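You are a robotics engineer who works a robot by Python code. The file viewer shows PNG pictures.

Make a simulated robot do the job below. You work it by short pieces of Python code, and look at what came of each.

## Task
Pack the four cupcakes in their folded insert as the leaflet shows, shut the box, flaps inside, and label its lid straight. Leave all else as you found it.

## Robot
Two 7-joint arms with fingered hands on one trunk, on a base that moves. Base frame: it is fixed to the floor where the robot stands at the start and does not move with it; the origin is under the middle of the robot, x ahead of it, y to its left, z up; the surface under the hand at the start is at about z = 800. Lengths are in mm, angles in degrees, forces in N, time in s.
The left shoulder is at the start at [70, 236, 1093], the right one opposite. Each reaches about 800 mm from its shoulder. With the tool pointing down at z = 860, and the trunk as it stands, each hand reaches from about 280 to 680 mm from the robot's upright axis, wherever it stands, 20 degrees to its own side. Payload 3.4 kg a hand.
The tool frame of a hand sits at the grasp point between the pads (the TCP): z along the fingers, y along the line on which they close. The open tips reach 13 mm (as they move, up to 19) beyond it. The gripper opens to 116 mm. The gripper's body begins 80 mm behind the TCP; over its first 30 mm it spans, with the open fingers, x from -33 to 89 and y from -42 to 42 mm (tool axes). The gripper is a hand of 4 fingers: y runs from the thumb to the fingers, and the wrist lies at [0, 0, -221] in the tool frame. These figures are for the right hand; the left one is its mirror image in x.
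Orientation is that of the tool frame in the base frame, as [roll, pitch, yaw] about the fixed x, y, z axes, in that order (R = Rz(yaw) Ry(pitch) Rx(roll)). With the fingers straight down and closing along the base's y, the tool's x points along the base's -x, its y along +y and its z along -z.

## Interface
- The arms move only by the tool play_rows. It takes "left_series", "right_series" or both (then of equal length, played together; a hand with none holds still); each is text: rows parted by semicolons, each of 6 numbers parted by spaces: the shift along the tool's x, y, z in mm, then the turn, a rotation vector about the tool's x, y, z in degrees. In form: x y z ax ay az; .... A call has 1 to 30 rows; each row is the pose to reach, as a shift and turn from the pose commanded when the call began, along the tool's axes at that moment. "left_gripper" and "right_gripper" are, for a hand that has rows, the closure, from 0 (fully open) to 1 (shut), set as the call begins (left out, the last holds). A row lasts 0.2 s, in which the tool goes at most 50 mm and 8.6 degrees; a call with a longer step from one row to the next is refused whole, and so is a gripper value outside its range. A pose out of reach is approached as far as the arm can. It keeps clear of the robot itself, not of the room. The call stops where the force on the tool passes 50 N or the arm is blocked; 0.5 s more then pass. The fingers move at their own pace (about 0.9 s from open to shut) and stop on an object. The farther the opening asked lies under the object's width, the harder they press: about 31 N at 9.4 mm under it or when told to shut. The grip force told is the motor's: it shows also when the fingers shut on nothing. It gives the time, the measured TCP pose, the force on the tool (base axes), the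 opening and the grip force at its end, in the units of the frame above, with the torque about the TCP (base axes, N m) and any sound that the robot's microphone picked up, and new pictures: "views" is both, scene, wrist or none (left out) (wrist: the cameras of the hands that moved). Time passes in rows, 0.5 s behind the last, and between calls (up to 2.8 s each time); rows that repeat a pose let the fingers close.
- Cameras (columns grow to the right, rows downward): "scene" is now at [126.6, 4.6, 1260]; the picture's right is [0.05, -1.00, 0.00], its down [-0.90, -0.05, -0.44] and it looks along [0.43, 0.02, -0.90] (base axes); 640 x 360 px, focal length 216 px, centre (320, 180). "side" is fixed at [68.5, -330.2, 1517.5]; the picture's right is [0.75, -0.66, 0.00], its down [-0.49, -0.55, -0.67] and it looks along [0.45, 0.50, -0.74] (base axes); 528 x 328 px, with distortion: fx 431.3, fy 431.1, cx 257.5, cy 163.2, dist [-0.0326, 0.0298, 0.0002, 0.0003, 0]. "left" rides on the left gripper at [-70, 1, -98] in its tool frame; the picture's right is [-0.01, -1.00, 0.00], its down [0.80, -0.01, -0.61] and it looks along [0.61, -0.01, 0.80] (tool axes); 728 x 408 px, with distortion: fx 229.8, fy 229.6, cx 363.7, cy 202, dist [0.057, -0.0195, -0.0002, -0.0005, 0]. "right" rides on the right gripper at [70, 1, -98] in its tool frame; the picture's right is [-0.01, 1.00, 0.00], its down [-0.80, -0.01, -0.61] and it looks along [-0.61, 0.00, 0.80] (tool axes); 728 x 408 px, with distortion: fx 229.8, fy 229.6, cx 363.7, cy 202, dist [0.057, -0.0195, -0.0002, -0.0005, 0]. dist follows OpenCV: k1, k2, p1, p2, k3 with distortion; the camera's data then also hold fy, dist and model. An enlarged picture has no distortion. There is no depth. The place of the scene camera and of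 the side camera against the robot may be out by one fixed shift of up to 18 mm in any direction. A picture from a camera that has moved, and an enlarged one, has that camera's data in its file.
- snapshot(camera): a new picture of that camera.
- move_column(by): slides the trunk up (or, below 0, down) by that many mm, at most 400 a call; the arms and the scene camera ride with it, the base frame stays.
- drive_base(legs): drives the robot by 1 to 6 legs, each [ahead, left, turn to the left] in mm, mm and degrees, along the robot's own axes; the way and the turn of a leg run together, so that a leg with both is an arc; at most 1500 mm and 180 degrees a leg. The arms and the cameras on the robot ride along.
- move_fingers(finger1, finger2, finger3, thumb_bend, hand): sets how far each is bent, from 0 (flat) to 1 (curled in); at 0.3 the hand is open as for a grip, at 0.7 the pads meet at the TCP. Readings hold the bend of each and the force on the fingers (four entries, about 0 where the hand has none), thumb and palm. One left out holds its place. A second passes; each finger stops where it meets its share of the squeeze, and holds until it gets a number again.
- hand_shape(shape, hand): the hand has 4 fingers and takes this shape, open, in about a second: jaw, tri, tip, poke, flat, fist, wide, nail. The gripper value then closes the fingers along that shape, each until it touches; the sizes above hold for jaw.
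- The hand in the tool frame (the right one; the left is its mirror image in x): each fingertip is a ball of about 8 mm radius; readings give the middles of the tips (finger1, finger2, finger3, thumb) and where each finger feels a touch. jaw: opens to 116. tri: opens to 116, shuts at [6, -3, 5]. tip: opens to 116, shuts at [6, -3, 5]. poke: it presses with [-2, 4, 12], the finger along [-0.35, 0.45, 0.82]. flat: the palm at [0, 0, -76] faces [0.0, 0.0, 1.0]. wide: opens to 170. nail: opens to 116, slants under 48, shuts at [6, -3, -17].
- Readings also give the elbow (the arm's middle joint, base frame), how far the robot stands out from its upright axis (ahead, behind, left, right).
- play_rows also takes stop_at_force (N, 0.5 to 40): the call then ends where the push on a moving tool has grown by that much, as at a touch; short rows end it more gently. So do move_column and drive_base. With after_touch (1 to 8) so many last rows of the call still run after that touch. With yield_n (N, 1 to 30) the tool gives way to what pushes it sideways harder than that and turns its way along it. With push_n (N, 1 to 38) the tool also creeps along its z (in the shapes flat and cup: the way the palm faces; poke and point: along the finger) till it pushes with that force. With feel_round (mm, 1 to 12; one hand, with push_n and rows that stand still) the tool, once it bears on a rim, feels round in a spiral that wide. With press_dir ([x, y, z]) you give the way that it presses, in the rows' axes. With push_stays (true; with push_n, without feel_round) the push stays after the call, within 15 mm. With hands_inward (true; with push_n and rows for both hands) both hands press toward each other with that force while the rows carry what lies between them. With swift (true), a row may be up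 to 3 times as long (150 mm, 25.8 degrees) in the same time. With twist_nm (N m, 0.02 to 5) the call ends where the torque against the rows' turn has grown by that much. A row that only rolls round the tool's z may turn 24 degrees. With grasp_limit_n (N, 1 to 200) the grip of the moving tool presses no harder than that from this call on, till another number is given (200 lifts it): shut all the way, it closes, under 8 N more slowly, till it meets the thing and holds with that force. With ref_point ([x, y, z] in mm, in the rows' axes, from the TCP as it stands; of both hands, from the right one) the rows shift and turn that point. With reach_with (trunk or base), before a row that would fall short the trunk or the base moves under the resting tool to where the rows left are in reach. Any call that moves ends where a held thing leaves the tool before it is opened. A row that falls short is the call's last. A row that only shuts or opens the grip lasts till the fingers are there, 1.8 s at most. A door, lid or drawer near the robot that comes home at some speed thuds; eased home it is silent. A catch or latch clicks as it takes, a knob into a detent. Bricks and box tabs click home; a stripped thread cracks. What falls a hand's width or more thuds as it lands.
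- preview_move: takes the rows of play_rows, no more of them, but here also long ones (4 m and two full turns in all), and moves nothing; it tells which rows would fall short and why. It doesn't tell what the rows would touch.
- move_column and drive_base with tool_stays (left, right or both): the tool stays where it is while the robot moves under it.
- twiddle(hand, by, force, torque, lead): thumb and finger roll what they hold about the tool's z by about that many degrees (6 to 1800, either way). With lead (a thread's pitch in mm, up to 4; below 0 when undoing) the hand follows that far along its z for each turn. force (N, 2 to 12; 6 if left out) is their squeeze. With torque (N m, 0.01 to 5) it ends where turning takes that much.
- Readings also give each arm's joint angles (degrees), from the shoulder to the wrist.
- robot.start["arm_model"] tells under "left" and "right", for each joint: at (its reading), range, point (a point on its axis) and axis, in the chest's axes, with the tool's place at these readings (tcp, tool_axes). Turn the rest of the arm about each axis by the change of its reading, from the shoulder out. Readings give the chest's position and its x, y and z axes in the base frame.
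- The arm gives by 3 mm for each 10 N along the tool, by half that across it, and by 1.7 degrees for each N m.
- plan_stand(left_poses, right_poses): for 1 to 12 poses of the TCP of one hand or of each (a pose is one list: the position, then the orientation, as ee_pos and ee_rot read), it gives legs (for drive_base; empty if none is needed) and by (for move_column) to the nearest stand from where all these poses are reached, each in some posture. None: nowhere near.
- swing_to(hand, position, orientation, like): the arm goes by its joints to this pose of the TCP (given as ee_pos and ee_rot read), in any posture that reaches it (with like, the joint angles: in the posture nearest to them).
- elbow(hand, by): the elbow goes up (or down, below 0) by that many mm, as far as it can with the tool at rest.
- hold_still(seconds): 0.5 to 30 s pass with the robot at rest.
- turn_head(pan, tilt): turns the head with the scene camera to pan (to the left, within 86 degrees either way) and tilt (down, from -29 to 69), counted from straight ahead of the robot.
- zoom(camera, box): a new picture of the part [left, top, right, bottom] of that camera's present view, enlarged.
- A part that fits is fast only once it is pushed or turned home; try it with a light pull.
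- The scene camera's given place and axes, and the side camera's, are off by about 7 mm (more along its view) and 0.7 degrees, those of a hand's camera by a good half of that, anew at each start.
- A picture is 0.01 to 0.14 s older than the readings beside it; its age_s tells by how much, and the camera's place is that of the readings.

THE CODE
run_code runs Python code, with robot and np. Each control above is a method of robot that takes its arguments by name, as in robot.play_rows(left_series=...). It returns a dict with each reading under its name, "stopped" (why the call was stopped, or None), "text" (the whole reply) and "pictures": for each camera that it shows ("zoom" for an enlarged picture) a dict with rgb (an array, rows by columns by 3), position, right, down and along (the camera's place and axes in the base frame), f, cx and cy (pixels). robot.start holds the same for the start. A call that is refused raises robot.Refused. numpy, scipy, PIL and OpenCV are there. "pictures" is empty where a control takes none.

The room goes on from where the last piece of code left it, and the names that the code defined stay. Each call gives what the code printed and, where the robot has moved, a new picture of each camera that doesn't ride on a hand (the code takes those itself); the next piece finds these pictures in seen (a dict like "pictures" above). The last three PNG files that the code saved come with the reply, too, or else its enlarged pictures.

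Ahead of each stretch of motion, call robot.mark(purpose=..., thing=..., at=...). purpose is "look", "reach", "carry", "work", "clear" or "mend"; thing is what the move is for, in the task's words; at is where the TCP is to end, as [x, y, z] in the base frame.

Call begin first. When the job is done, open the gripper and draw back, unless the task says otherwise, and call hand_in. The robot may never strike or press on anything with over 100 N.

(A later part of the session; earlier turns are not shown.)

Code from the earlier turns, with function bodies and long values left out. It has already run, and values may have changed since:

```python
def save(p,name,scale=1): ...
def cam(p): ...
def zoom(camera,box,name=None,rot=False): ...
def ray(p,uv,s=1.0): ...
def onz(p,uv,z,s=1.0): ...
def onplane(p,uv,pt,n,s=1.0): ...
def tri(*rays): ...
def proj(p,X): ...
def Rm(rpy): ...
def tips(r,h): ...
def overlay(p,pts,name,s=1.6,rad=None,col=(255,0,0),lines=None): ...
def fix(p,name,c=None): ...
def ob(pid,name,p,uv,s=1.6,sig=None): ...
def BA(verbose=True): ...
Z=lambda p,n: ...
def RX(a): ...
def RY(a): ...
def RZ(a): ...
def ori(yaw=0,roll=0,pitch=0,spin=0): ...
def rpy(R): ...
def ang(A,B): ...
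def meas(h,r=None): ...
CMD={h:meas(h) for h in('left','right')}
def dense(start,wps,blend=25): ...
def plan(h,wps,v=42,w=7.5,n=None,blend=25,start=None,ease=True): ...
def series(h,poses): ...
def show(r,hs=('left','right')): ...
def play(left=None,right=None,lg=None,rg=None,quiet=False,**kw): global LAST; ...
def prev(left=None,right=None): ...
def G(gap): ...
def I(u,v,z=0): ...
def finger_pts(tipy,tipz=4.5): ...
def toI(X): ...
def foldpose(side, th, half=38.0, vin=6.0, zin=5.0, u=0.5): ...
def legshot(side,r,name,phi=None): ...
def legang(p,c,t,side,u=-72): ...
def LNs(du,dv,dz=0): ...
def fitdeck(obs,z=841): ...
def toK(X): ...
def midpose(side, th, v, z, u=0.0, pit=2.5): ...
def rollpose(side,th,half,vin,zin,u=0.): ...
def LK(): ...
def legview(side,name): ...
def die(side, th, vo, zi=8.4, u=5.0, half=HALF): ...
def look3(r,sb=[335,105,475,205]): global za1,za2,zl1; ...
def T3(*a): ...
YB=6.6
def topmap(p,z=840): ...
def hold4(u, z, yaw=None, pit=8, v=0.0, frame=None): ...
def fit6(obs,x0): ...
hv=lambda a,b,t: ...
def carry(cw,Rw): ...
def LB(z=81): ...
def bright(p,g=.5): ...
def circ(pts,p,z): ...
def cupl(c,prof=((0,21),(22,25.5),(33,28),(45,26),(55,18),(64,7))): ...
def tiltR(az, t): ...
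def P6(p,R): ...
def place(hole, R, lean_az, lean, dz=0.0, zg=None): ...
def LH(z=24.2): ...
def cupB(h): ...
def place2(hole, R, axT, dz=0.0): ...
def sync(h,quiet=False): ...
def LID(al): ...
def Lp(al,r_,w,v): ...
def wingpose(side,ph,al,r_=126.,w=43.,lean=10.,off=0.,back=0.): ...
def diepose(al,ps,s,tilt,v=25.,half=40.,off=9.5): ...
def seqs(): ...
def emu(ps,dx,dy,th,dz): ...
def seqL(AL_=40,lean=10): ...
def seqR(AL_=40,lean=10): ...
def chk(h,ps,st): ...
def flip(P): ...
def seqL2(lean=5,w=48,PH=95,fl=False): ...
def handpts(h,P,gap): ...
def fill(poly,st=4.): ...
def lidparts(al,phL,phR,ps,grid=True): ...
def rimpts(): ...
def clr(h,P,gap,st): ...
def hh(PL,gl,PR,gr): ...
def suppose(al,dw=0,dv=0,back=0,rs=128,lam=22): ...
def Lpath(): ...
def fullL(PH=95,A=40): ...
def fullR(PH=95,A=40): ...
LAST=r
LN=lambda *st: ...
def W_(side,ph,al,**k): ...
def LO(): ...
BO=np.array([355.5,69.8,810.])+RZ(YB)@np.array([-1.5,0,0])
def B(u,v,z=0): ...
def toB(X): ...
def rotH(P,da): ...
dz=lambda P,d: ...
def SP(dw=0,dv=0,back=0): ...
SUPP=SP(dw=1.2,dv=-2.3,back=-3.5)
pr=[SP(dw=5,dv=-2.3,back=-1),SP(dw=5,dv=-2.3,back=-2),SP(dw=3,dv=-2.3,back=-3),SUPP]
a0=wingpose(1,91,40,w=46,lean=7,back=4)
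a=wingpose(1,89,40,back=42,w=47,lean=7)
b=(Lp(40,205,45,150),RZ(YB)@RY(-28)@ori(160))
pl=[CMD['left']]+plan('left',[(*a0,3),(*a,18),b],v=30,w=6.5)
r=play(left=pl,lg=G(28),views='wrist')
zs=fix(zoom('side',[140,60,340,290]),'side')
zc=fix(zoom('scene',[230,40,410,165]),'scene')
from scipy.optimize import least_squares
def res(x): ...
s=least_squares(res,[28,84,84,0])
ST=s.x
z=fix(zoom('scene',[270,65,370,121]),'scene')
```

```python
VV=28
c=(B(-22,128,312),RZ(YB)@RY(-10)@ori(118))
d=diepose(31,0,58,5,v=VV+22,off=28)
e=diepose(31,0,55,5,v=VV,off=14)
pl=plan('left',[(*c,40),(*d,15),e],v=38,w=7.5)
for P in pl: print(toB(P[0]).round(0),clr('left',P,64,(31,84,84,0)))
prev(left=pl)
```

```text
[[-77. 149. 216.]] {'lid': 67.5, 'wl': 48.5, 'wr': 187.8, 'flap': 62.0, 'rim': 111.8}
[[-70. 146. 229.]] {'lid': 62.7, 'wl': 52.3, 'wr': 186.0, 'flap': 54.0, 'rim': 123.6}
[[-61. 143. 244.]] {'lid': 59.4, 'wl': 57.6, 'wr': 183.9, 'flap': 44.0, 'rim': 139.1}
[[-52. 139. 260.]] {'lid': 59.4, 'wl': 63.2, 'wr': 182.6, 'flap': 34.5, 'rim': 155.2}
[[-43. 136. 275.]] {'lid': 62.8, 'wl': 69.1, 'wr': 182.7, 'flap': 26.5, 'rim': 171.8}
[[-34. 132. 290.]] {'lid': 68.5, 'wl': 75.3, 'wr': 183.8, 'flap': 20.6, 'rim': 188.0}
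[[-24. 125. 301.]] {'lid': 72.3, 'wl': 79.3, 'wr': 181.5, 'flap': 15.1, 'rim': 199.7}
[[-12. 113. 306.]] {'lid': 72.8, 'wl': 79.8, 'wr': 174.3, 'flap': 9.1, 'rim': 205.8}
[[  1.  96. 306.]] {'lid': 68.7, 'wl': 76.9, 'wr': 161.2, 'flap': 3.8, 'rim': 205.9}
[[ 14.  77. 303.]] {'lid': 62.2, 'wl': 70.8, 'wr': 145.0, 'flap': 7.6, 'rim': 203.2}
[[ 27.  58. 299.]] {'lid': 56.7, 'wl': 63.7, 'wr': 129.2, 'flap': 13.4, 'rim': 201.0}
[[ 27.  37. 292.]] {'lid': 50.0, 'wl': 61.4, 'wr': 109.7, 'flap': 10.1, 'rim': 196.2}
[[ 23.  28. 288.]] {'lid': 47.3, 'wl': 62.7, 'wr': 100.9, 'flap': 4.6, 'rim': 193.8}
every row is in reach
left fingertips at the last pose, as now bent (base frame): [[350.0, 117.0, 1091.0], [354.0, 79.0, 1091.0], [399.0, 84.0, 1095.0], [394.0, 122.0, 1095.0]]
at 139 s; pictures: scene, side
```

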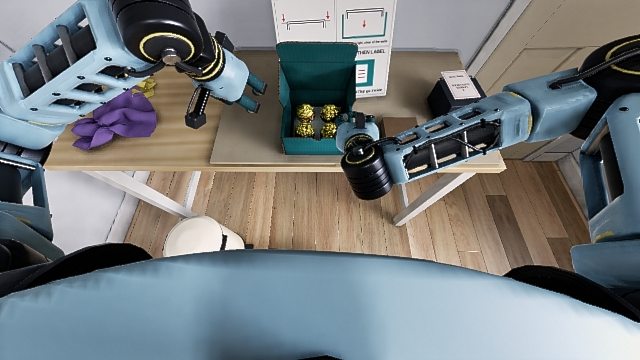

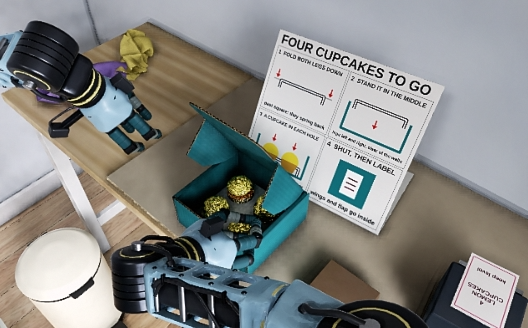

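```python
c=(B(5,138,316),RZ(YB)@RY(-6)@ori(112))
pl=plan('left',[(*c,40),(*d,15),e],v=40,w=7.8)
print(len(pl),min(min(clr('left',P,64,(31,84,84,0)).values()) for P in pl[:-1]))
r=play(left=pl,lg=G(64))
if r['stopped']: sync('left')
else:
    robot.mark(purpose='work',thing='front flap of the lid',at=list(map(float,diepose(40,110,40,-7,v=VV)[0])))
    pl=[diepose(al,0,55,5,v=VV) for al in(31,33,35.5,38,40)]+[diepose(40,ps,55,5,v=VV) for ps in(6,13,19)]
    r=play(left=pl,views='wrist')
    if r['stopped']: sync('left')
    print(r['right_finger forces'],r['right_contact_force'],r.get('right_touch'))
    z=fix(zoom('side',[140,60,340,290]),'side');overlay(z,tips(r,'left'),'a.png',lines=LN(40,88,88,19)+LO())
    z=fix(zoom('scene',[230,40,410,165]),'scene');overlay(z,None,'b.png',lines=LN(40,88,88,19))
    s=fix(robot.snapshot(camera='right')['pictures']['right'],'right');overlay(s,None,'c.png')
```

```text
12 10.9
t 141.7 stopped: None
  left pos [374.8, 101.8, 1098.9] rot [-175.0, -0.1, -83.3] F [0.7, 0.1, 0.3] gap 63.7 grip 0.0 ff [0.0, 0.0, 0.0, 0.1, 0.0, 0.1] | err [1.1 1.7 0.9] 0.1
    q [106.1, 14.2, -84.6, 65.9, -83.6, 101.8, 54.7] elbow [136.4, 302.4, 1238.5]
  extra: ["left joints allow a turn about the tool's z of: [220.0, -120.0]"]
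t 143.9 stopped: None
  left pos [327.6, 94.4, 1066.0] rot [-175.1, -0.2, -83.2] F [1.3, 2.0, 4.1] gap 63.7 grip 0.0 ff [0.4, 3.6, 0.1, 0.0, 0.1, 0.0] | err [ 0.8 -0.3  1.1] 0.3
    q [103.3, 21.4, -84.6, 84.2, -83.2, 99.1, 65.7] elbow [131.7, 335.5, 1224.3]
  extra: ['left_touch: [[-14.4, 44.5, 12.3], [23.1, 44.1, 13.1], -, -]', "left joints allow a turn about the tool's z of: [230.0, -110.0]"]
[0.0, 0.1, 0.0, 0.0, 0.0, 0.0] [-1.4, 0.9, -2.9] None
at 144 s; pictures: scene, side, a.png, b.png, c.png
```

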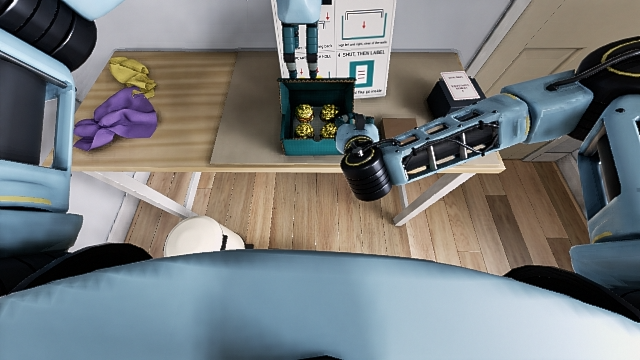

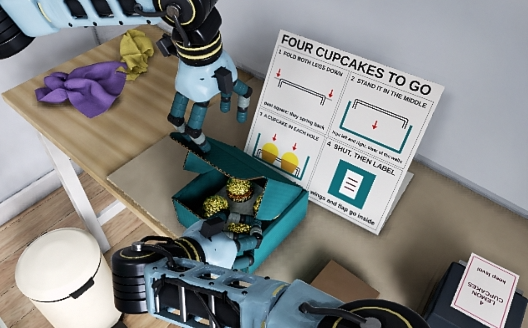

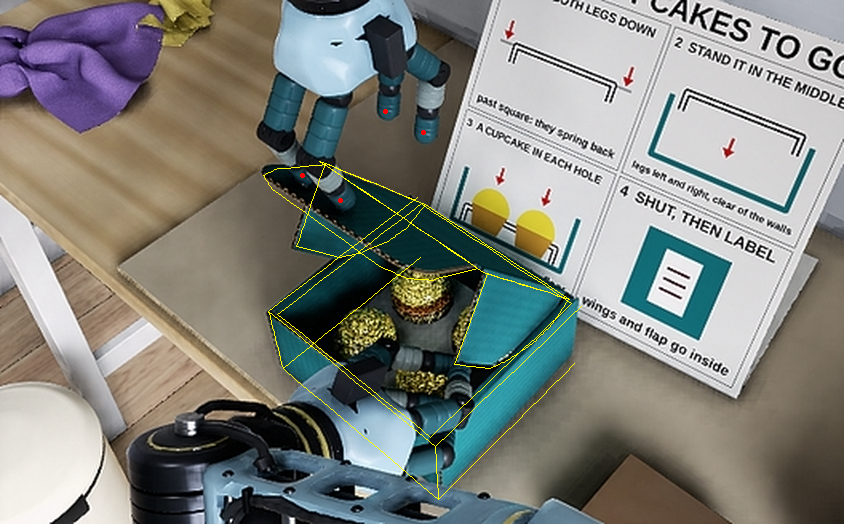

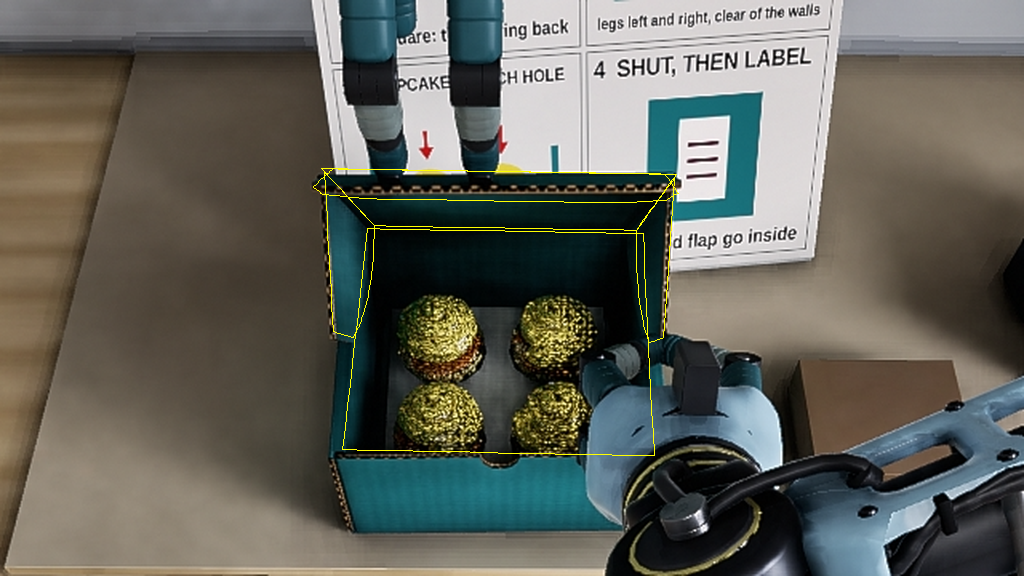

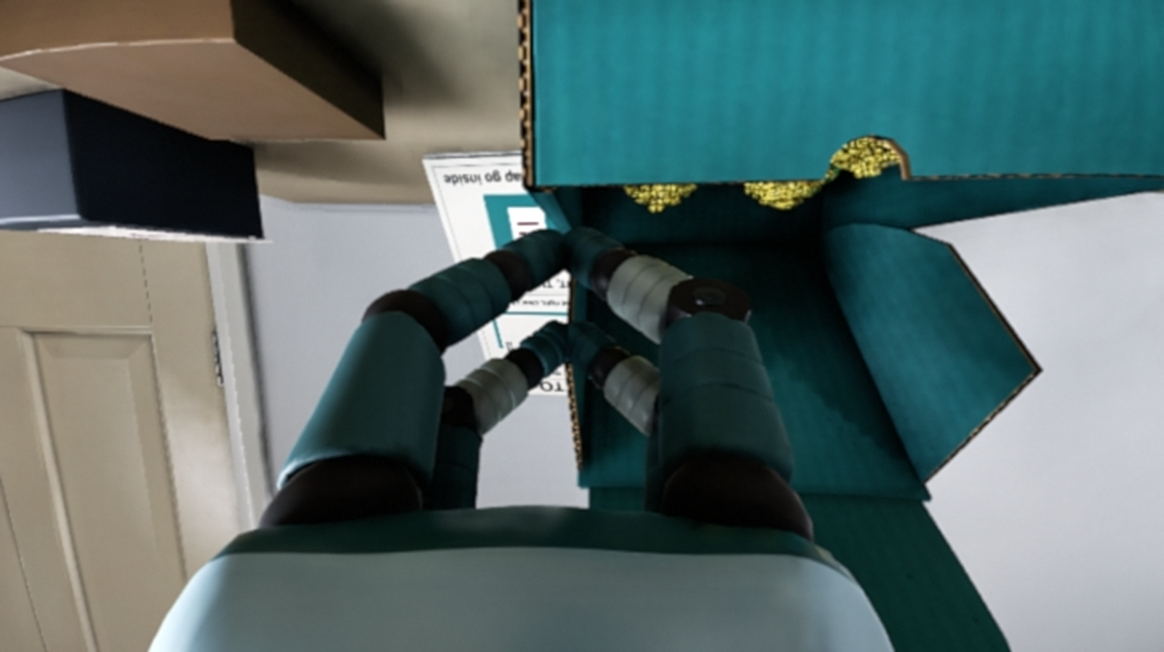

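```python
BO=BO+RZ(YB)@np.array([-1.,.5,0]);RIM=rimpts()
def DP(ps,al=40): return diepose(al,ps,55-.125*(ps-19),np.interp(ps,[19,60,80,110],[5,3,0,-7])+(al-40),v=VV)
pl=[DP(ps) for ps in(23,30,38,46,54,62,69,74)]
r=play(left=pl,views='wrist')
if r['stopped']: sync('left')
print(r['right_contact_force'])
z=fix(zoom('side',[140,60,340,290]),'side');overlay(z,tips(r,'left'),'a.png',lines=LN(40,88,88,74)+LO())
z=fix(zoom('scene',[230,40,410,165]),'scene');overlay(z,None,'b.png',lines=LN(40,88,88,74))
overlay(fix(r['pictures']['left'],'left'),tips(r,'left'),'c.png',lines=[lidparts(40,88,88,74,False)[k] for k in('wl','flap')]+LB())
```

```text
t 146.4 stopped: None
  left pos [319.7, 93.2, 1016.5] rot [-179.2, -0.3, -83.5] F [1.1, -0.4, 2.0] gap 64.3 grip 0.1 ff [0.0, 1.5, 0.0, 0.0, 0.0, 0.1] | err [-1.  -1.3  1.8] 0.3
    q [98.1, 22.3, -86.8, 85.6, -83.7, 96.3, 65.6] elbow [136.6, 337.4, 1199.2]
  extra: ['left_touch: [-, [22.9, 43.9, 13.2], -, -]', "left joints allow a turn about the tool's z of: [230.0, -110.0]"]
[-1.1, 0.3, -0.7]
at 146 s; pictures: scene, side, a.png, b.png, c.png
```

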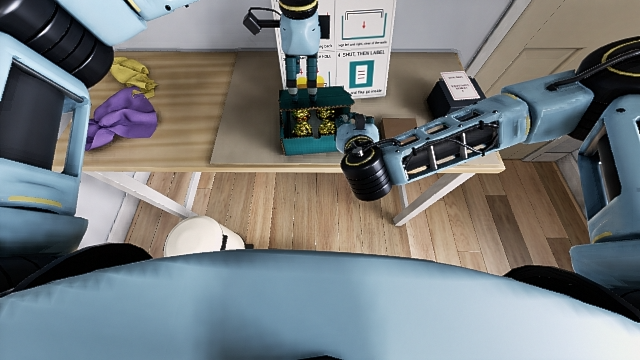

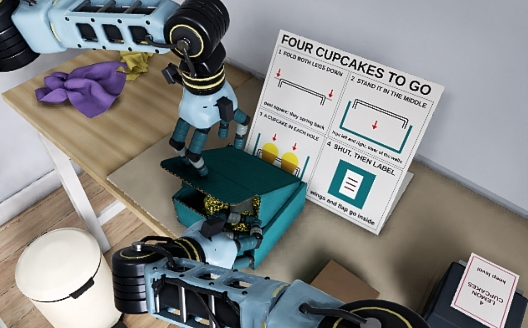

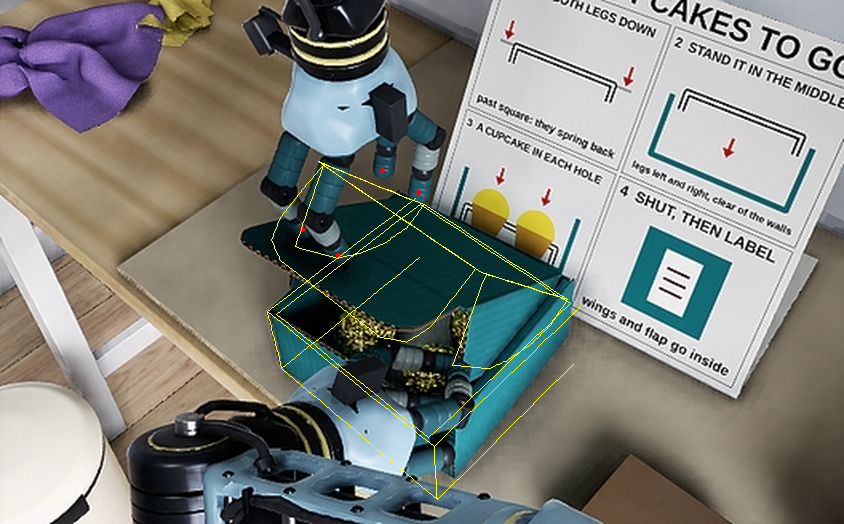

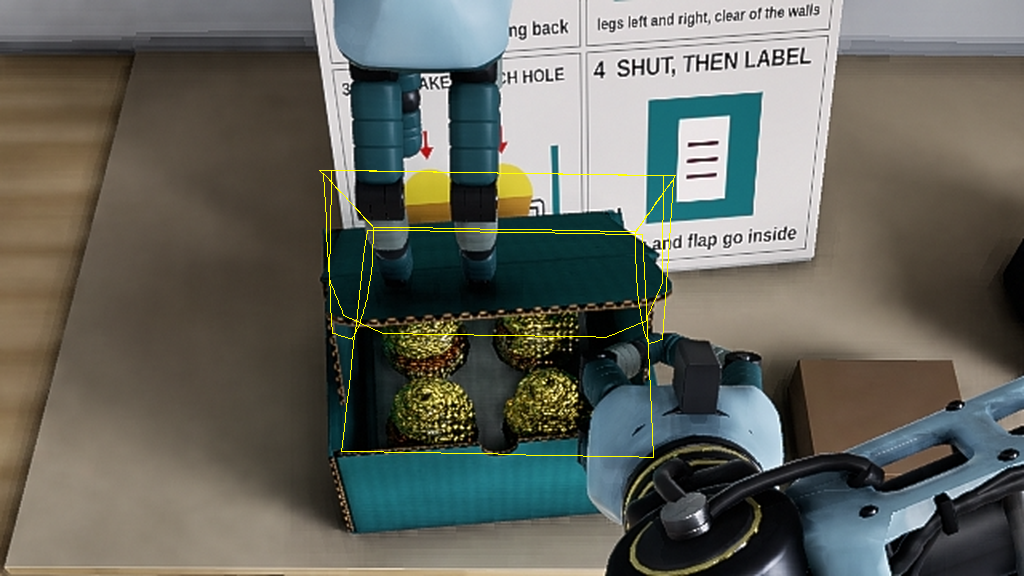

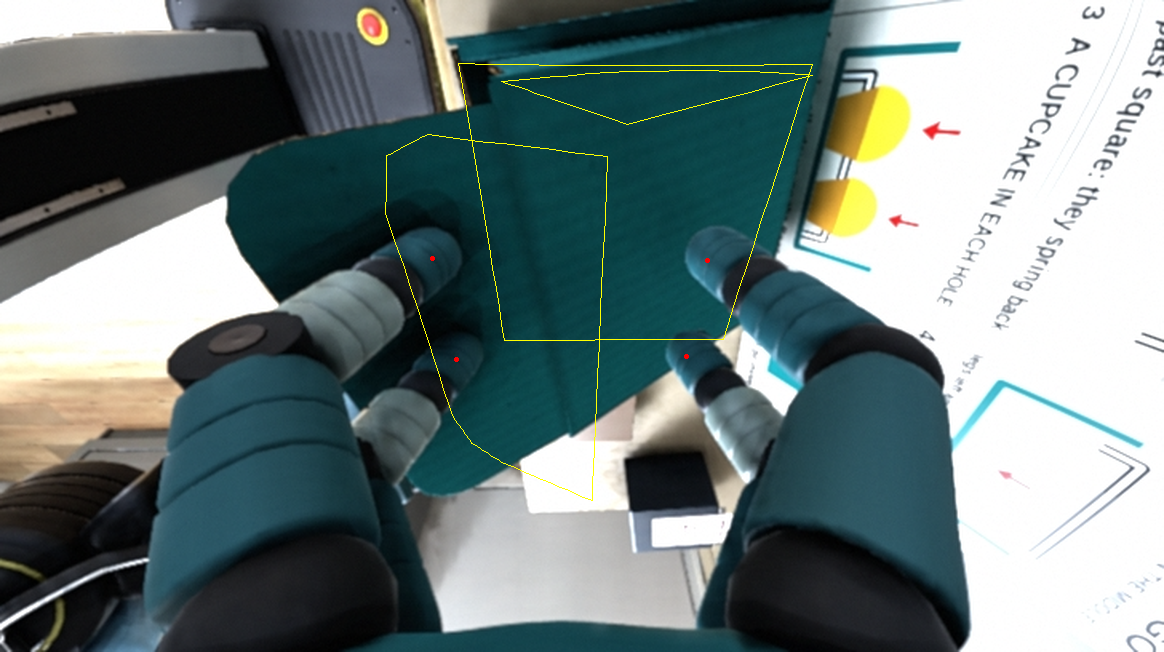

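```python
zs=fix(zoom('side',[150,130,330,290]),'side');overlay(zs,None,'a.png')
zc=fix(zoom('scene',[260,70,400,165]),'scene');overlay(zc,None,'b.png')
sr=fix(robot.snapshot(camera='right')['pictures']['right'],'right');overlay(sr,None,'c.png')
print(toB(tips(LAST,'left')).round(1),toB(tips(LAST,'right')).round(1))
```

```text
[[-70.1  46.  200.6]
 [-70.7   7.2 201.8]
 [ 10.4   8.6 202.5]
 [  9.8  45.7 201.6]] [[-70.6 -77.3  97.9]
 [-51.5 -78.8 132.2]
 [-51.9 -86.6 131.4]
 [-71.1 -88.   98.2]]
at 146 s; pictures: a.png, b.png, c.png
```

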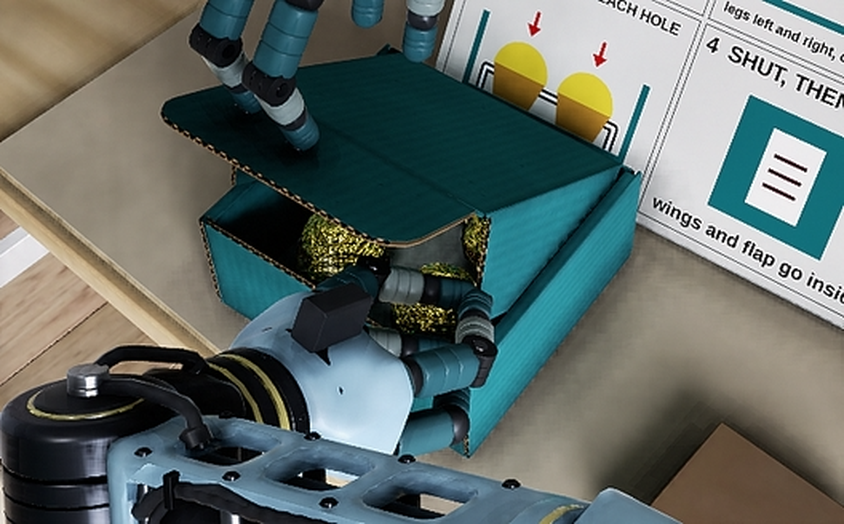

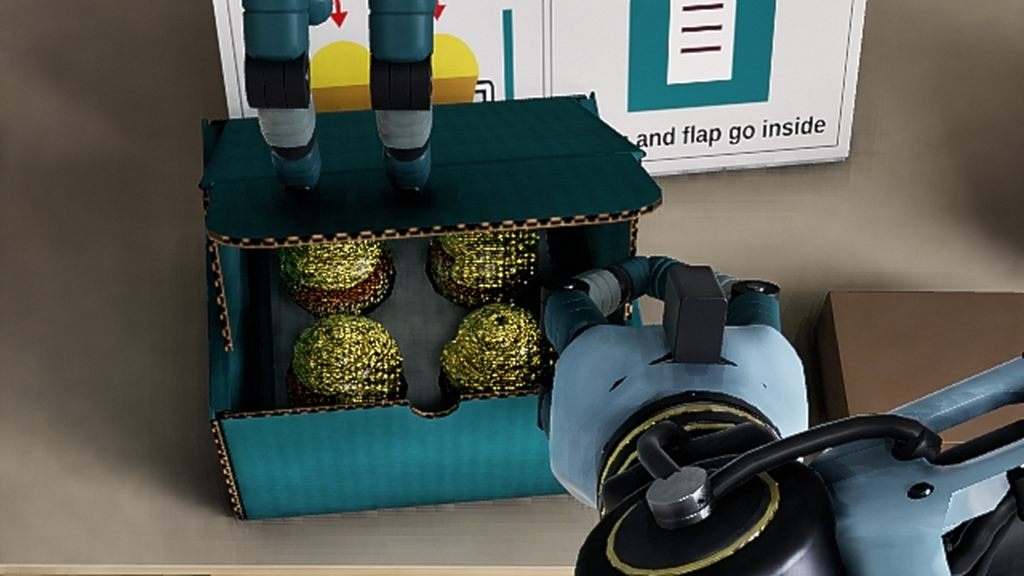

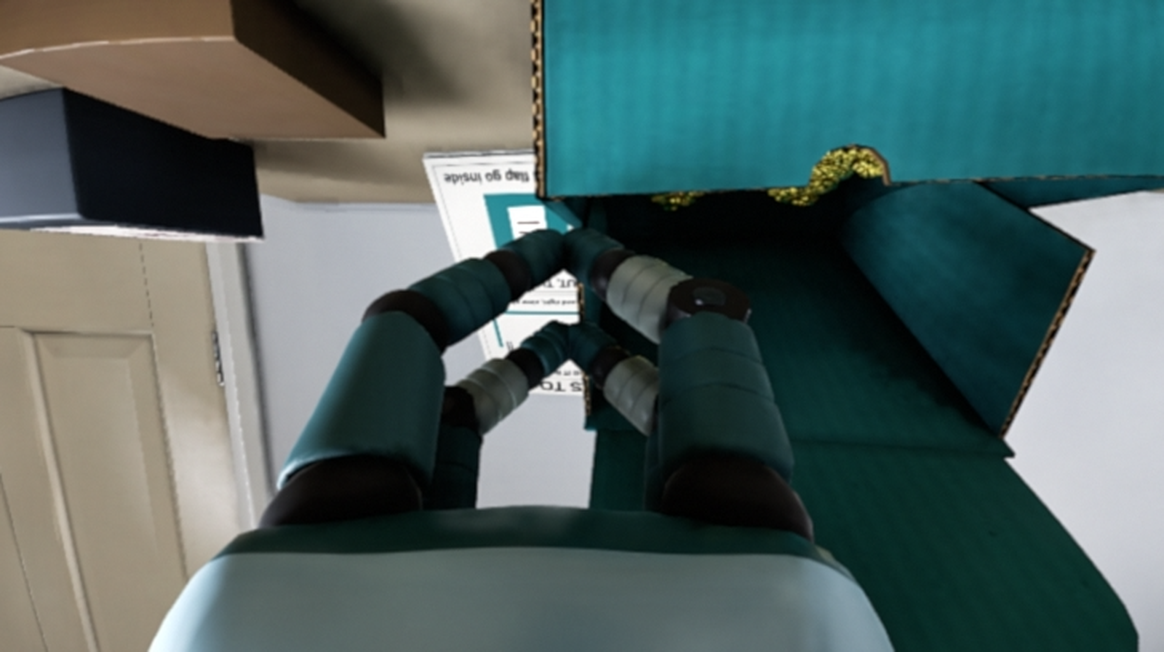

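```python
pr_=lambda z,X:(proj(z,X)[0]+.5)*1.6-.5
BO0,YB0=BO.copy(),YB
def setbox(x,y,yaw):
    global BO,YB,RIM
    BO=np.array([x,y,810.]);YB=yaw
def res(x):
    setbox(*x[:3]);d=lidparts(x[3],x[4],x[4],x[5],False)
    def ln(z,A,Bp,uv):
        a,b=pr_(z,A),pr_(z,Bp);n=np.array([-(b-a)[1],(b-a)[0]]);n/=np.linalg.norm(n);return [np.dot(np.array(uv)-a,n)]
    return np.concatenate([pr_(zs,B(-86.5,93.5,81))-(199,219),pr_(zs,B(-86.5,93.5,0))-(219,296),pr_(zs,B(87.5,-93.5,81))-(641,174),pr_(zs,B(87.5,-93.5,0))-(633,255),pr_(zs,B(-86.5,-93.5,0))-(469,457),pr_(zs,d['lid'][1])-(489,214),
      pr_(zc,B(-86.5,93.5,81))-(211,414),pr_(zc,B(-86.5,93.5,0))-(240,518),pr_(zc,B(87.5,93.5,81))-(203,121),pr_(zc,B(87.5,-93.5,81))-(594,93),pr_(zc,d['lid'][2])-(199,184),pr_(zc,d['lid'][1])-(645,154),pr_(zc,d['wl'][5])-(229,349),
      ln(zc,d['flap'][3],d['flap'][4],(260,243)),ln(zc,d['flap'][3],d['flap'][4],(590,219)),ln(zs,d['flap'][3],d['flap'][4],(200,146)),ln(zs,d['flap'][3],d['flap'][4],(340,222))])
s=least_squares(res,[365,72,14,55,88,20]);print(s.x.round(1),s.fun.round(0));res(s.x);RIM=rimpts();ST=(s.x[3],s.x[4],s.x[4],s.x[5])
overlay(zs,tips(LAST,'right'),'a.png',lines=LN(*ST)+LO(),rad=8);overlay(zc,tips(LAST,'left'),'b.png',lines=LN(*ST)+LO(),rad=8)
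def toL(X,al):
    o,R=LID(al);q=(np.atleast_2d(X)-o)@R;return np.stack([q[:,2],-q[:,0],q[:,1]],1)
print('r,w,v',toL(tips(LAST,'left'),ST[0]).round(1),toL(tips(LAST,'right'),ST[0]).round(1))
print('rear corners',B(87.5,93.5),B(87.5,-93.5),'leaflet bottom in box frame',toB([[526,-130,810],[450,191,810]]))
```

```text
[362.4  81.   13.4  56.3  89.2   4.2] [ 2. -0.  2.  5.  2. -3.  0. -1.  2.  4. -3.  4. -1.  3. -2.  3. -0. -4.  0. -3. -0. -0. -2. -2. -0. -2. -1. -2. -0.  5.]
r,w,v [[200.4  -9.   45.5]
 [205.5  -7.1   7.1]
 [138.7 -52.3  -1.2]
 [135.  -53.7  35.7]] [[156.1  84.9 -76.9]
 [159.5  46.  -80.6]
 [160.2  47.4 -88.3]
 [157.8  85.7 -87.4]]
rear corners [425.7 192.3 810. ] [469.2  10.4 810. ] leaflet bottom in box frame [[ 110.1 -243.3    0. ]
 [ 110.8   86.6    0. ]]
at 146 s; pictures: a.png, b.png
```

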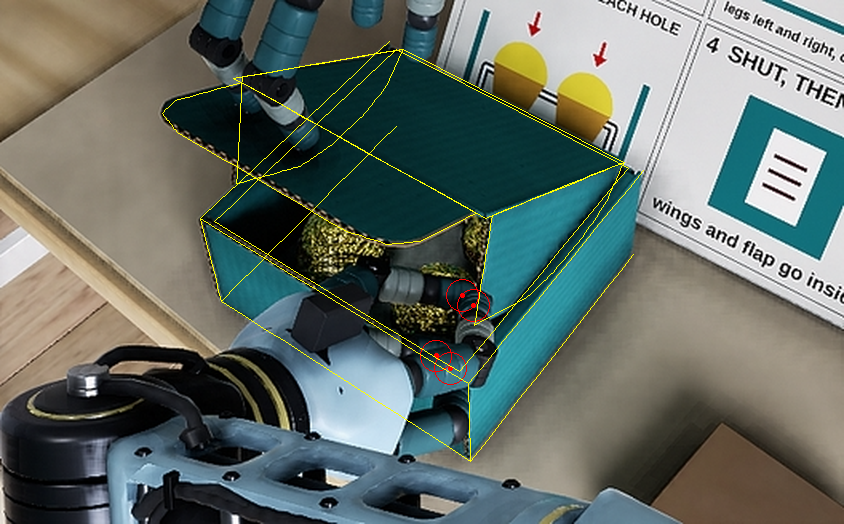

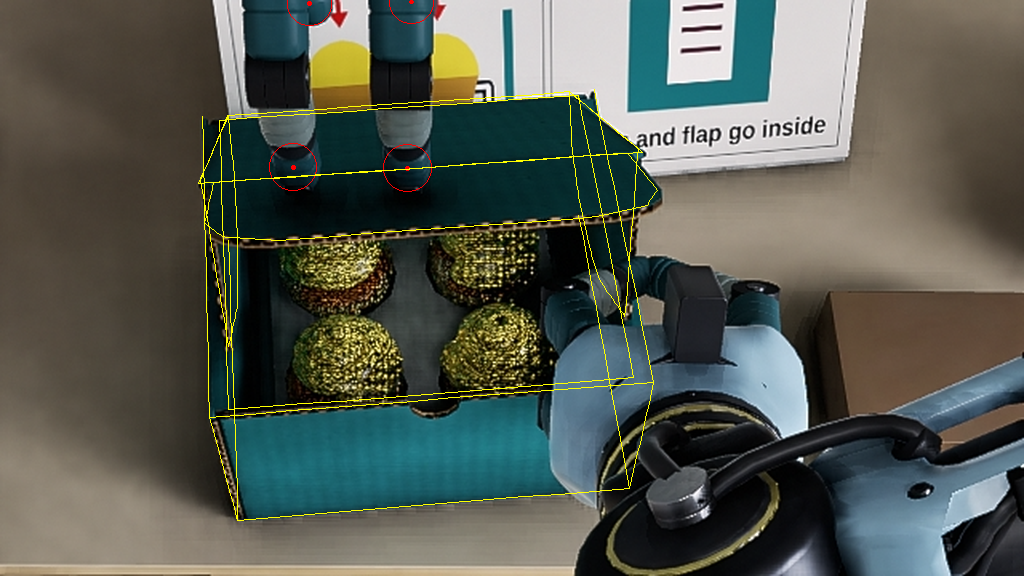

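```python
def PN(al,w=61,r_=119,lam=30,off=1.5,back=0):
    l=np.radians(lam);return wingpose(-1,90,al,r_=r_-19*np.sin(l),w=w+19*np.cos(l),lean=lam,off=off,back=back)
VV=-43
def DP(ps,al=41,s=None,off=9.5): return diepose(al,ps,s or np.interp(ps,[0,110],[60,46]),np.interp(ps,[0,19,60,80,110],[5,5,3,0,-7])+(al-40),v=VV,off=off)
print('open',clr('right',PN(41),26,(56,89,89,4)),clr('right',PN(41),26,(43,88,88,0)))
for ps in(0,30,60,75,85,90,95,100,110): print(ps,clr('left',DP(ps),64,(41,88,88,ps)),clr('right',PN(41),2,(41,88,88,ps)),hh(DP(ps),64,PN(41),2))
print(chk('right',[PN(41),PN(41,w=85,back=20,off=5),PN(41,w=85,back=30,off=60)],(0,0,0,0)))
print(chk('left',[DP(0,35,off=16),DP(0),DP(50),DP(110),DP(110,70),(B(-105,VV,90),ori(YB+90))],(0,0,0,0)))
print(LAST['left_moment'],LAST['right_moment'])
```

```text
open {'lid': 18.5, 'wl': 107.4, 'wr': 10.9, 'flap': 22.2, 'rim': 9.4} {'lid': 47.1, 'wl': 109.2, 'wr': 10.8, 'flap': 61.6, 'rim': 9.4}
0 {'lid': 51.2, 'wl': 115.7, 'wr': 60.9, 'flap': -0.0, 'rim': 171.6} {'lid': 51.3, 'wl': 116.0, 'wr': -1.2, 'flap': 66.7, 'rim': 6.3} 90.4
30 {'lid': 36.3, 'wl': 105.9, 'wr': 41.6, 'flap': 0.0, 'rim': 146.2} {'lid': 51.3, 'wl': 116.0, 'wr': -1.2, 'flap': 52.5, 'rim': 6.3} 61.7
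60 {'lid': 13.8, 'wl': 98.3, 'wr': 20.8, 'flap': 0.0, 'rim': 118.1} {'lid': 51.3, 'wl': 116.0, 'wr': -1.2, 'flap': 27.2, 'rim': 6.3} 41.2
75 {'lid': 6.2, 'wl': 96.2, 'wr': 15.4, 'flap': 0.1, 'rim': 105.6} {'lid': 51.3, 'wl': 116.0, 'wr': -1.2, 'flap': 11.6, 'rim': 6.3} 31.0
85 {'lid': 2.6, 'wl': 88.0, 'wr': 13.3, 'flap': 0.1, 'rim': 98.5} {'lid': 51.3, 'wl': 116.0, 'wr': -1.2, 'flap': 3.5, 'rim': 6.3} 26.0
90 {'lid': 1.2, 'wl': 84.3, 'wr': 12.5, 'flap': 0.0, 'rim': 94.8} {'lid': 51.3, 'wl': 116.0, 'wr': -1.2, 'flap': -0.5, 'rim': 6.3} 24.0
95 {'lid': 0.1, 'wl': 81.2, 'wr': 12.0, 'flap': 0.0, 'rim': 90.1} {'lid': 51.3, 'wl': 116.0, 'wr': -1.2, 'flap': -2.9, 'rim': 6.3} 22.8
100 {'lid': -0.8, 'wl': 78.6, 'wr': 11.7, 'flap': 0.0, 'rim': 85.7} {'lid': 51.3, 'wl': 116.0, 'wr': -1.2, 'flap': -5.7, 'rim': 6.3} 20.8
110 {'lid': -1.2, 'wl': 73.4, 'wr': 11.4, 'flap': 0.2, 'rim': 77.9} {'lid': 51.3, 'wl': 116.0, 'wr': -1.2, 'flap': -6.7, 'rim': 6.3} 17.1
ok
ok
[-0.04, 0.08, -0.06] [0.0, 0.0, -0.01]
at 146 s; pictures: scene, side
```

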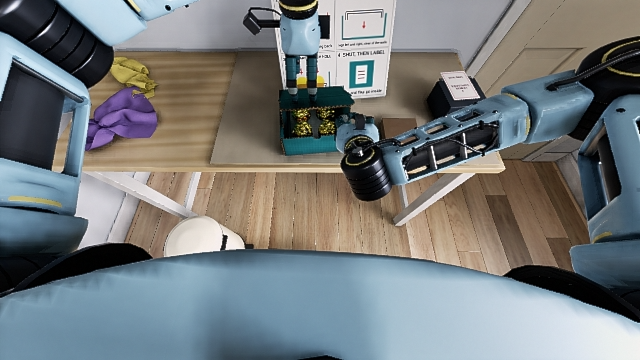

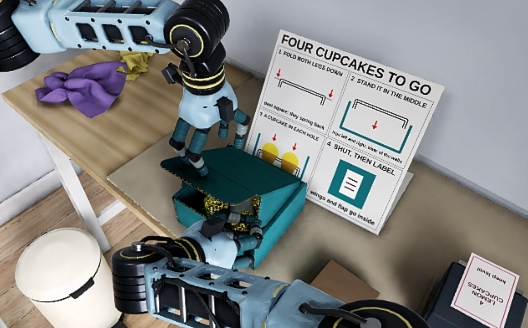

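```python
pL,RL_=CMD['left']
goal=DP(0,37,off=18)
mid=diepose(46,0,50,3,v=12,off=14)
pl=plan('left',[(*mid,20),goal],v=18,w=4)
PR=PN(39,w=62,r_=114,lam=35)
pr=[CMD['right']]*2+plan('right',[PR],n=len(pl)-2)
for a,b in zip(pl,pr): print(toL(a[0]+a[1]@[19,40,5],0).round(0),clr('right',b,26,(50,88,88,0)),hh(a,64,b,26))
prev(left=pl,right=pr)
robot.mark(purpose='mend',thing="lid's right wing and front flap",at=list(map(float,PR[0])))
r=play(left=pl,right=pr,rg=G(26),views='wrist')
if r['stopped']: sync('left');sync('right')
zs=fix(zoom('side',[150,100,340,280]),'side');overlay(zs,tips(r,'right'),'a.png',lines=LN(43,88,88,0)+LO())
zc=fix(zoom('scene',[230,40,410,165]),'scene');overlay(zc,None,'b.png',lines=LN(43,88,88,0)+LO())
overlay(fix(r['pictures']['right'],'right'),tips(r,'right'),'c.png',lines=[lidparts(43,88,88,0,False)['wr']]+LB())
```

```text
[[123. 163.   7.]] {'lid': 54.2, 'wl': 115.5, 'wr': 13.7, 'flap': 55.3, 'rim': 8.5} 53.2
[[134. 158.   3.]] {'lid': 54.2, 'wl': 115.5, 'wr': 13.7, 'flap': 55.3, 'rim': 8.5} 61.7
[[148. 152.  -3.]] {'lid': 52.2, 'wl': 114.7, 'wr': 12.5, 'flap': 53.8, 'rim': 7.7} 73.3
[[161. 145. -11.]] {'lid': 48.3, 'wl': 113.1, 'wr': 10.9, 'flap': 51.0, 'rim': 8.3} 83.7
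[[170. 139. -23.]] {'lid': 43.5, 'wl': 111.3, 'wr': 10.7, 'flap': 48.1, 'rim': 9.8} 92.0
[[177. 134. -36.]] {'lid': 38.8, 'wl': 109.9, 'wr': 11.2, 'flap': 45.7, 'rim': 9.5} 99.9
[[185. 128. -49.]] {'lid': 34.0, 'wl': 108.7, 'wr': 11.4, 'flap': 43.9, 'rim': 9.1} 109.1
[[190. 124. -58.]] {'lid': 30.8, 'wl': 108.1, 'wr': 11.0, 'flap': 43.0, 'rim': 8.8} 115.0
[[192. 122. -62.]] {'lid': 29.4, 'wl': 107.9, 'wr': 10.6, 'flap': 42.7, 'rim': 8.7} 117.3
every row is in reach
left fingertips at the last pose, as now bent (base frame): [[333.0, 49.0, 1084.0], [341.0, 12.0, 1085.0], [419.0, 31.0, 1087.0], [410.0, 68.0, 1087.0]]
right fingertips at the last pose, as now bent (base frame): [[338.0, -5.0, 905.0], [348.0, -3.0, 942.0], [349.0, -11.0, 942.0], [340.0, -16.0, 905.0]]
t 148.8 stopped: None
  left pos [377.5, 39.4, 1089.3] rot [-177.9, 0.1, -76.2] F [0.2, 0.2, -0.6] gap 64.3 grip 0.0 ff [0.0, 0.0, 0.0, 0.1, 0.0, 0.0] | err [ 1.7 -0.6 -1.2] 0.4
    q [105.8, 0.4, -85.1, 50.8, -82.8, 102.7, 60.6] elbow [146.8, 234.6, 1235.6]
  right pos [339.8, -10.2, 925.0] rot [-179.9, 74.0, -166.5] F [0.3, 0.0, -0.2] gap 25.5 grip 0.1 ff [0.0, 0.1, 0.0, 0.0, 0.0, 0.1] | err [ 0.5 -0.9  0.4] 0.0
    q [90.9, 26.8, -126.7, 124.1, -5.7, -85.6, 29.8] elbow [184.8, -311.4, 1148.3]
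  extra: ["left joints allow a turn about the tool's z of: [230.0, -110.0]", "right joints allow a turn about the tool's z of: [240.0, -230.0]"]
at 149 s; pictures: scene, side, a.png, b.png, c.png
```

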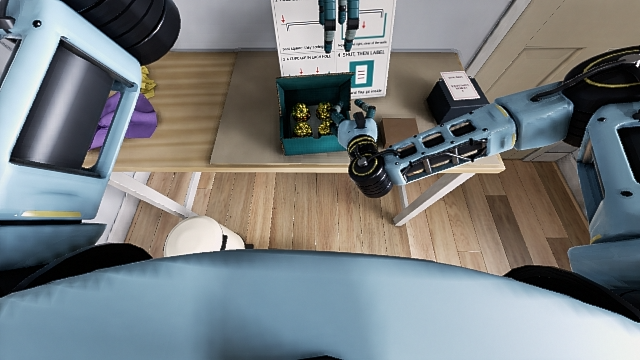

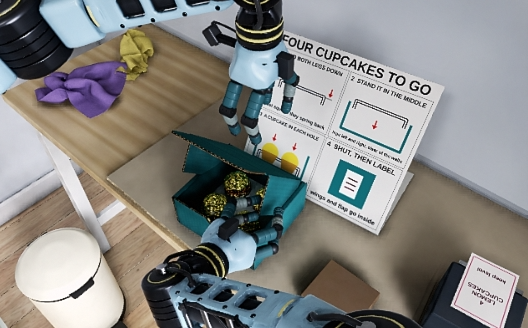

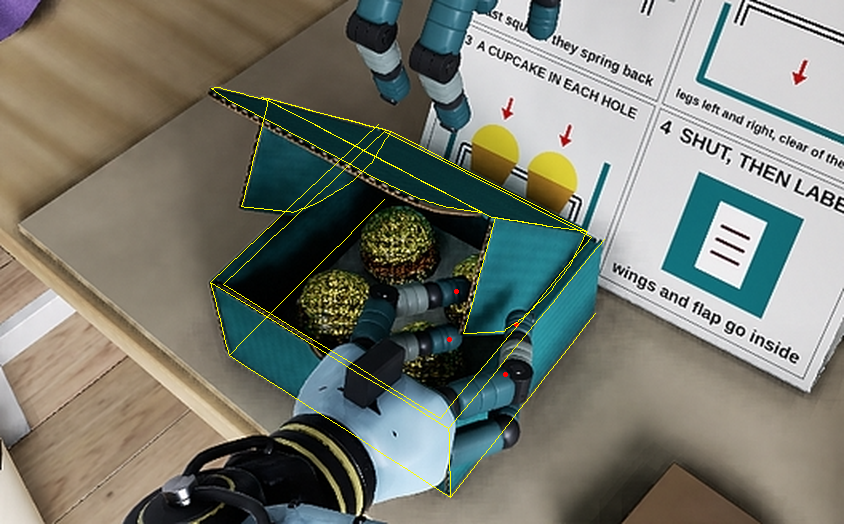

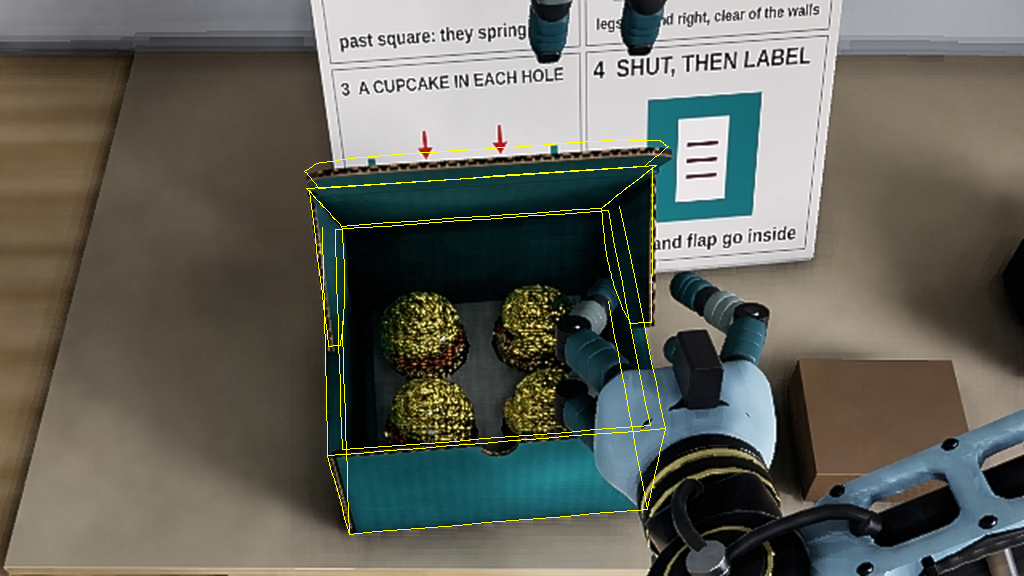

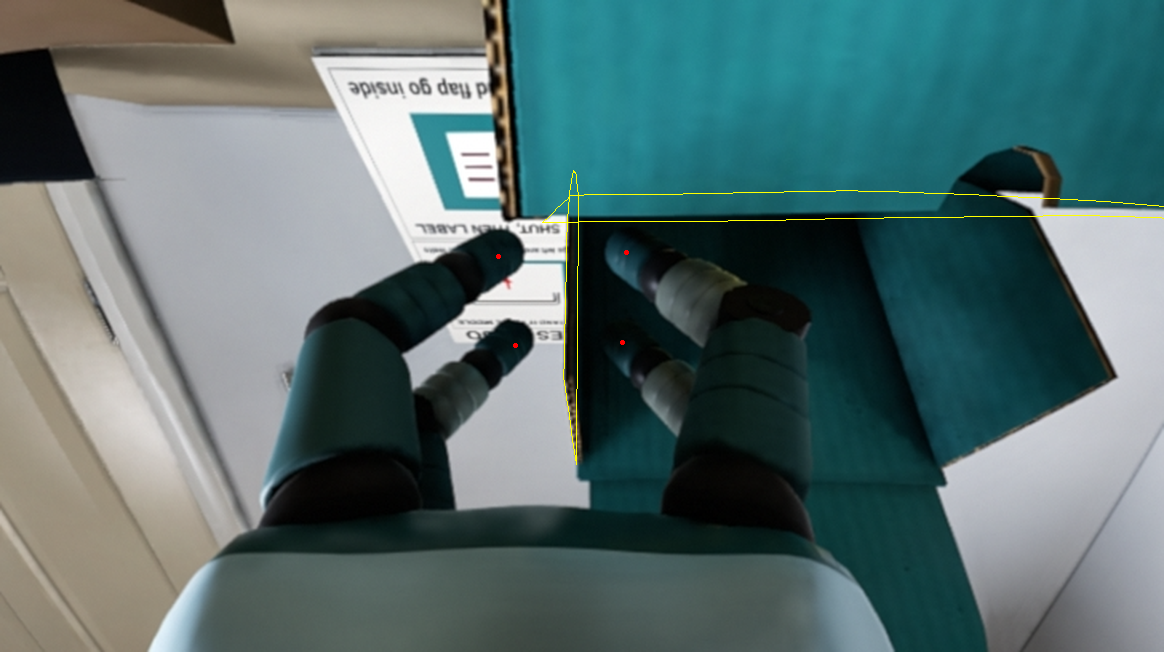

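```python
A1=43.3
PR=PN(A1,w=61.5,r_=125,lam=30.7,off=1.0)
print(clr('right',PR,2,(A1,88,88,88)),PR[0]-CMD['right'][0])
robot.mark(purpose='reach',thing="lid's right wing",at=list(map(float,PR[0])))
pr=plan('right',[PR],n=3)
pl=plan('left',[DP(0,A1,off=17)],n=3)
r=play(left=pl,right=pr)
r=play(right=[PR]*3,rg=1,grasp_limit_n=20)
robot.mark(purpose='work',thing='front flap of the lid',at=list(map(float,DP(88,A1)[0])))
pl=[DP(ps,A1) for ps in(-1,4,10,16,22,28,34,40,44)]
r=play(left=pl,views='wrist')
if r['stopped']: sync('left')
print(r['right_contact_force'],r['right_finger forces'],r['left_moment'])
zs=fix(zoom('side',[150,100,340,280]),'side');overlay(zs,tips(r,'left'),'a.png',lines=LN(A1,88,88,44)+LO())
zc=fix(zoom('scene',[230,40,410,165]),'scene');overlay(zc,None,'b.png',lines=LN(A1,88,88,44)+LO())
overlay(fix(r['pictures']['left'],'left'),tips(r,'left'),'c.png',lines=[lidparts(A1,88,88,44,False)[k] for k in('wl','flap')]+LB())
```

```text
{'lid': 51.7, 'wl': 116.5, 'wr': -1.8, 'flap': -0.4, 'rim': 4.8} [-10.4  -2.   -0.8]
t 149.8 stopped: None
  left pos [355.3, 34.3, 1079.8] rot [-171.7, -0.2, -76.4] F [-0.1, 0.5, 0.1] gap 64.3 grip 0.1 ff [0.0, 0.0, 0.0, 0.0, 0.1, 0.1] | err [ 0.9 -0.6  0.2] 0.3
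    q [105.6, 7.3, -85.7, 69.4, -85.5, 98.3, 71.3] elbow [145.9, 267.7, 1235.9]
  right pos [330.2, -12.8, 924.1] rot [-179.8, 73.8, -166.5] F [-0.4, -0.6, -0.6] gap 25.5 grip 0.0 ff [0.1, 0.0, 0.0, 0.0, 0.0, 0.0] | err [ 1.3 -1.5  0.3] 0.2
    q [90.4, 27.1, -127.0, 125.9, -6.4, -87.5, 29.7] elbow [181.0, -315.0, 1144.7]
  extra: ["left joints allow a turn about the tool's z of: [240.0, -100.0]", "right joints allow a turn about the tool's z of: [240.0, -230.0]"]
t 151.7 stopped: None
  right pos [330.4, -12.4, 924.0] rot [-179.7, 73.8, -166.4] F [0.3, 0.9, 0.5] gap 0.0 grip 20.2 ff [0.0, 18.6, 17.7, 0.1, 0.0, 0.0] | err [ 1.5 -1.1  0.2] 0.3
    q [90.4, 27.1, -127.0, 125.9, -6.4, -87.6, 29.7] elbow [184.4, -313.5, 1143.8]
  extra: ['left_mean force: [0.14, 0.07, 0.01]', 'right_mean force: [-0.2, 0.21, 0.11]', 'right_touch: [-, [-18.9, 2.0, 5.1], [-18.2, -0.8, 4.6], -]', "right joints allow a turn about the tool's z of: [240.0, -230.0]"]
t 154.0 stopped: None
  left pos [329.7, 27.2, 1036.3] rot [-173.1, -0.1, -76.4] F [2.2, 1.1, 3.4] gap 64.2 grip 0.0 ff [2.1, 1.6, 0.0, 0.0, 0.1, 0.0] | err [-0.5 -1.9  0.8] 0.3
    q [101.7, 10.4, -87.4, 79.1, -86.4, 95.1, 77.6] elbow [146.3, 284.4, 1215.2]
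  extra: ['left_touch: [[-19.7, 43.9, 12.5], [18.3, 43.5, 13.5], -, -]', 'right_touch: [-, [-18.6, 2.7, 5.3], [-17.8, -0.4, 4.9], -]', "left joints allow a turn about the tool's z of: [240.0, -90.0]"]
[-1.4, -0.2, -4.2] [0.0, 18.8, 18.2, 0.0, 0.0, 0.1] [-0.01, 0.14, -0.03]
at 154 s; pictures: scene, side, a.png, b.png, c.png
```

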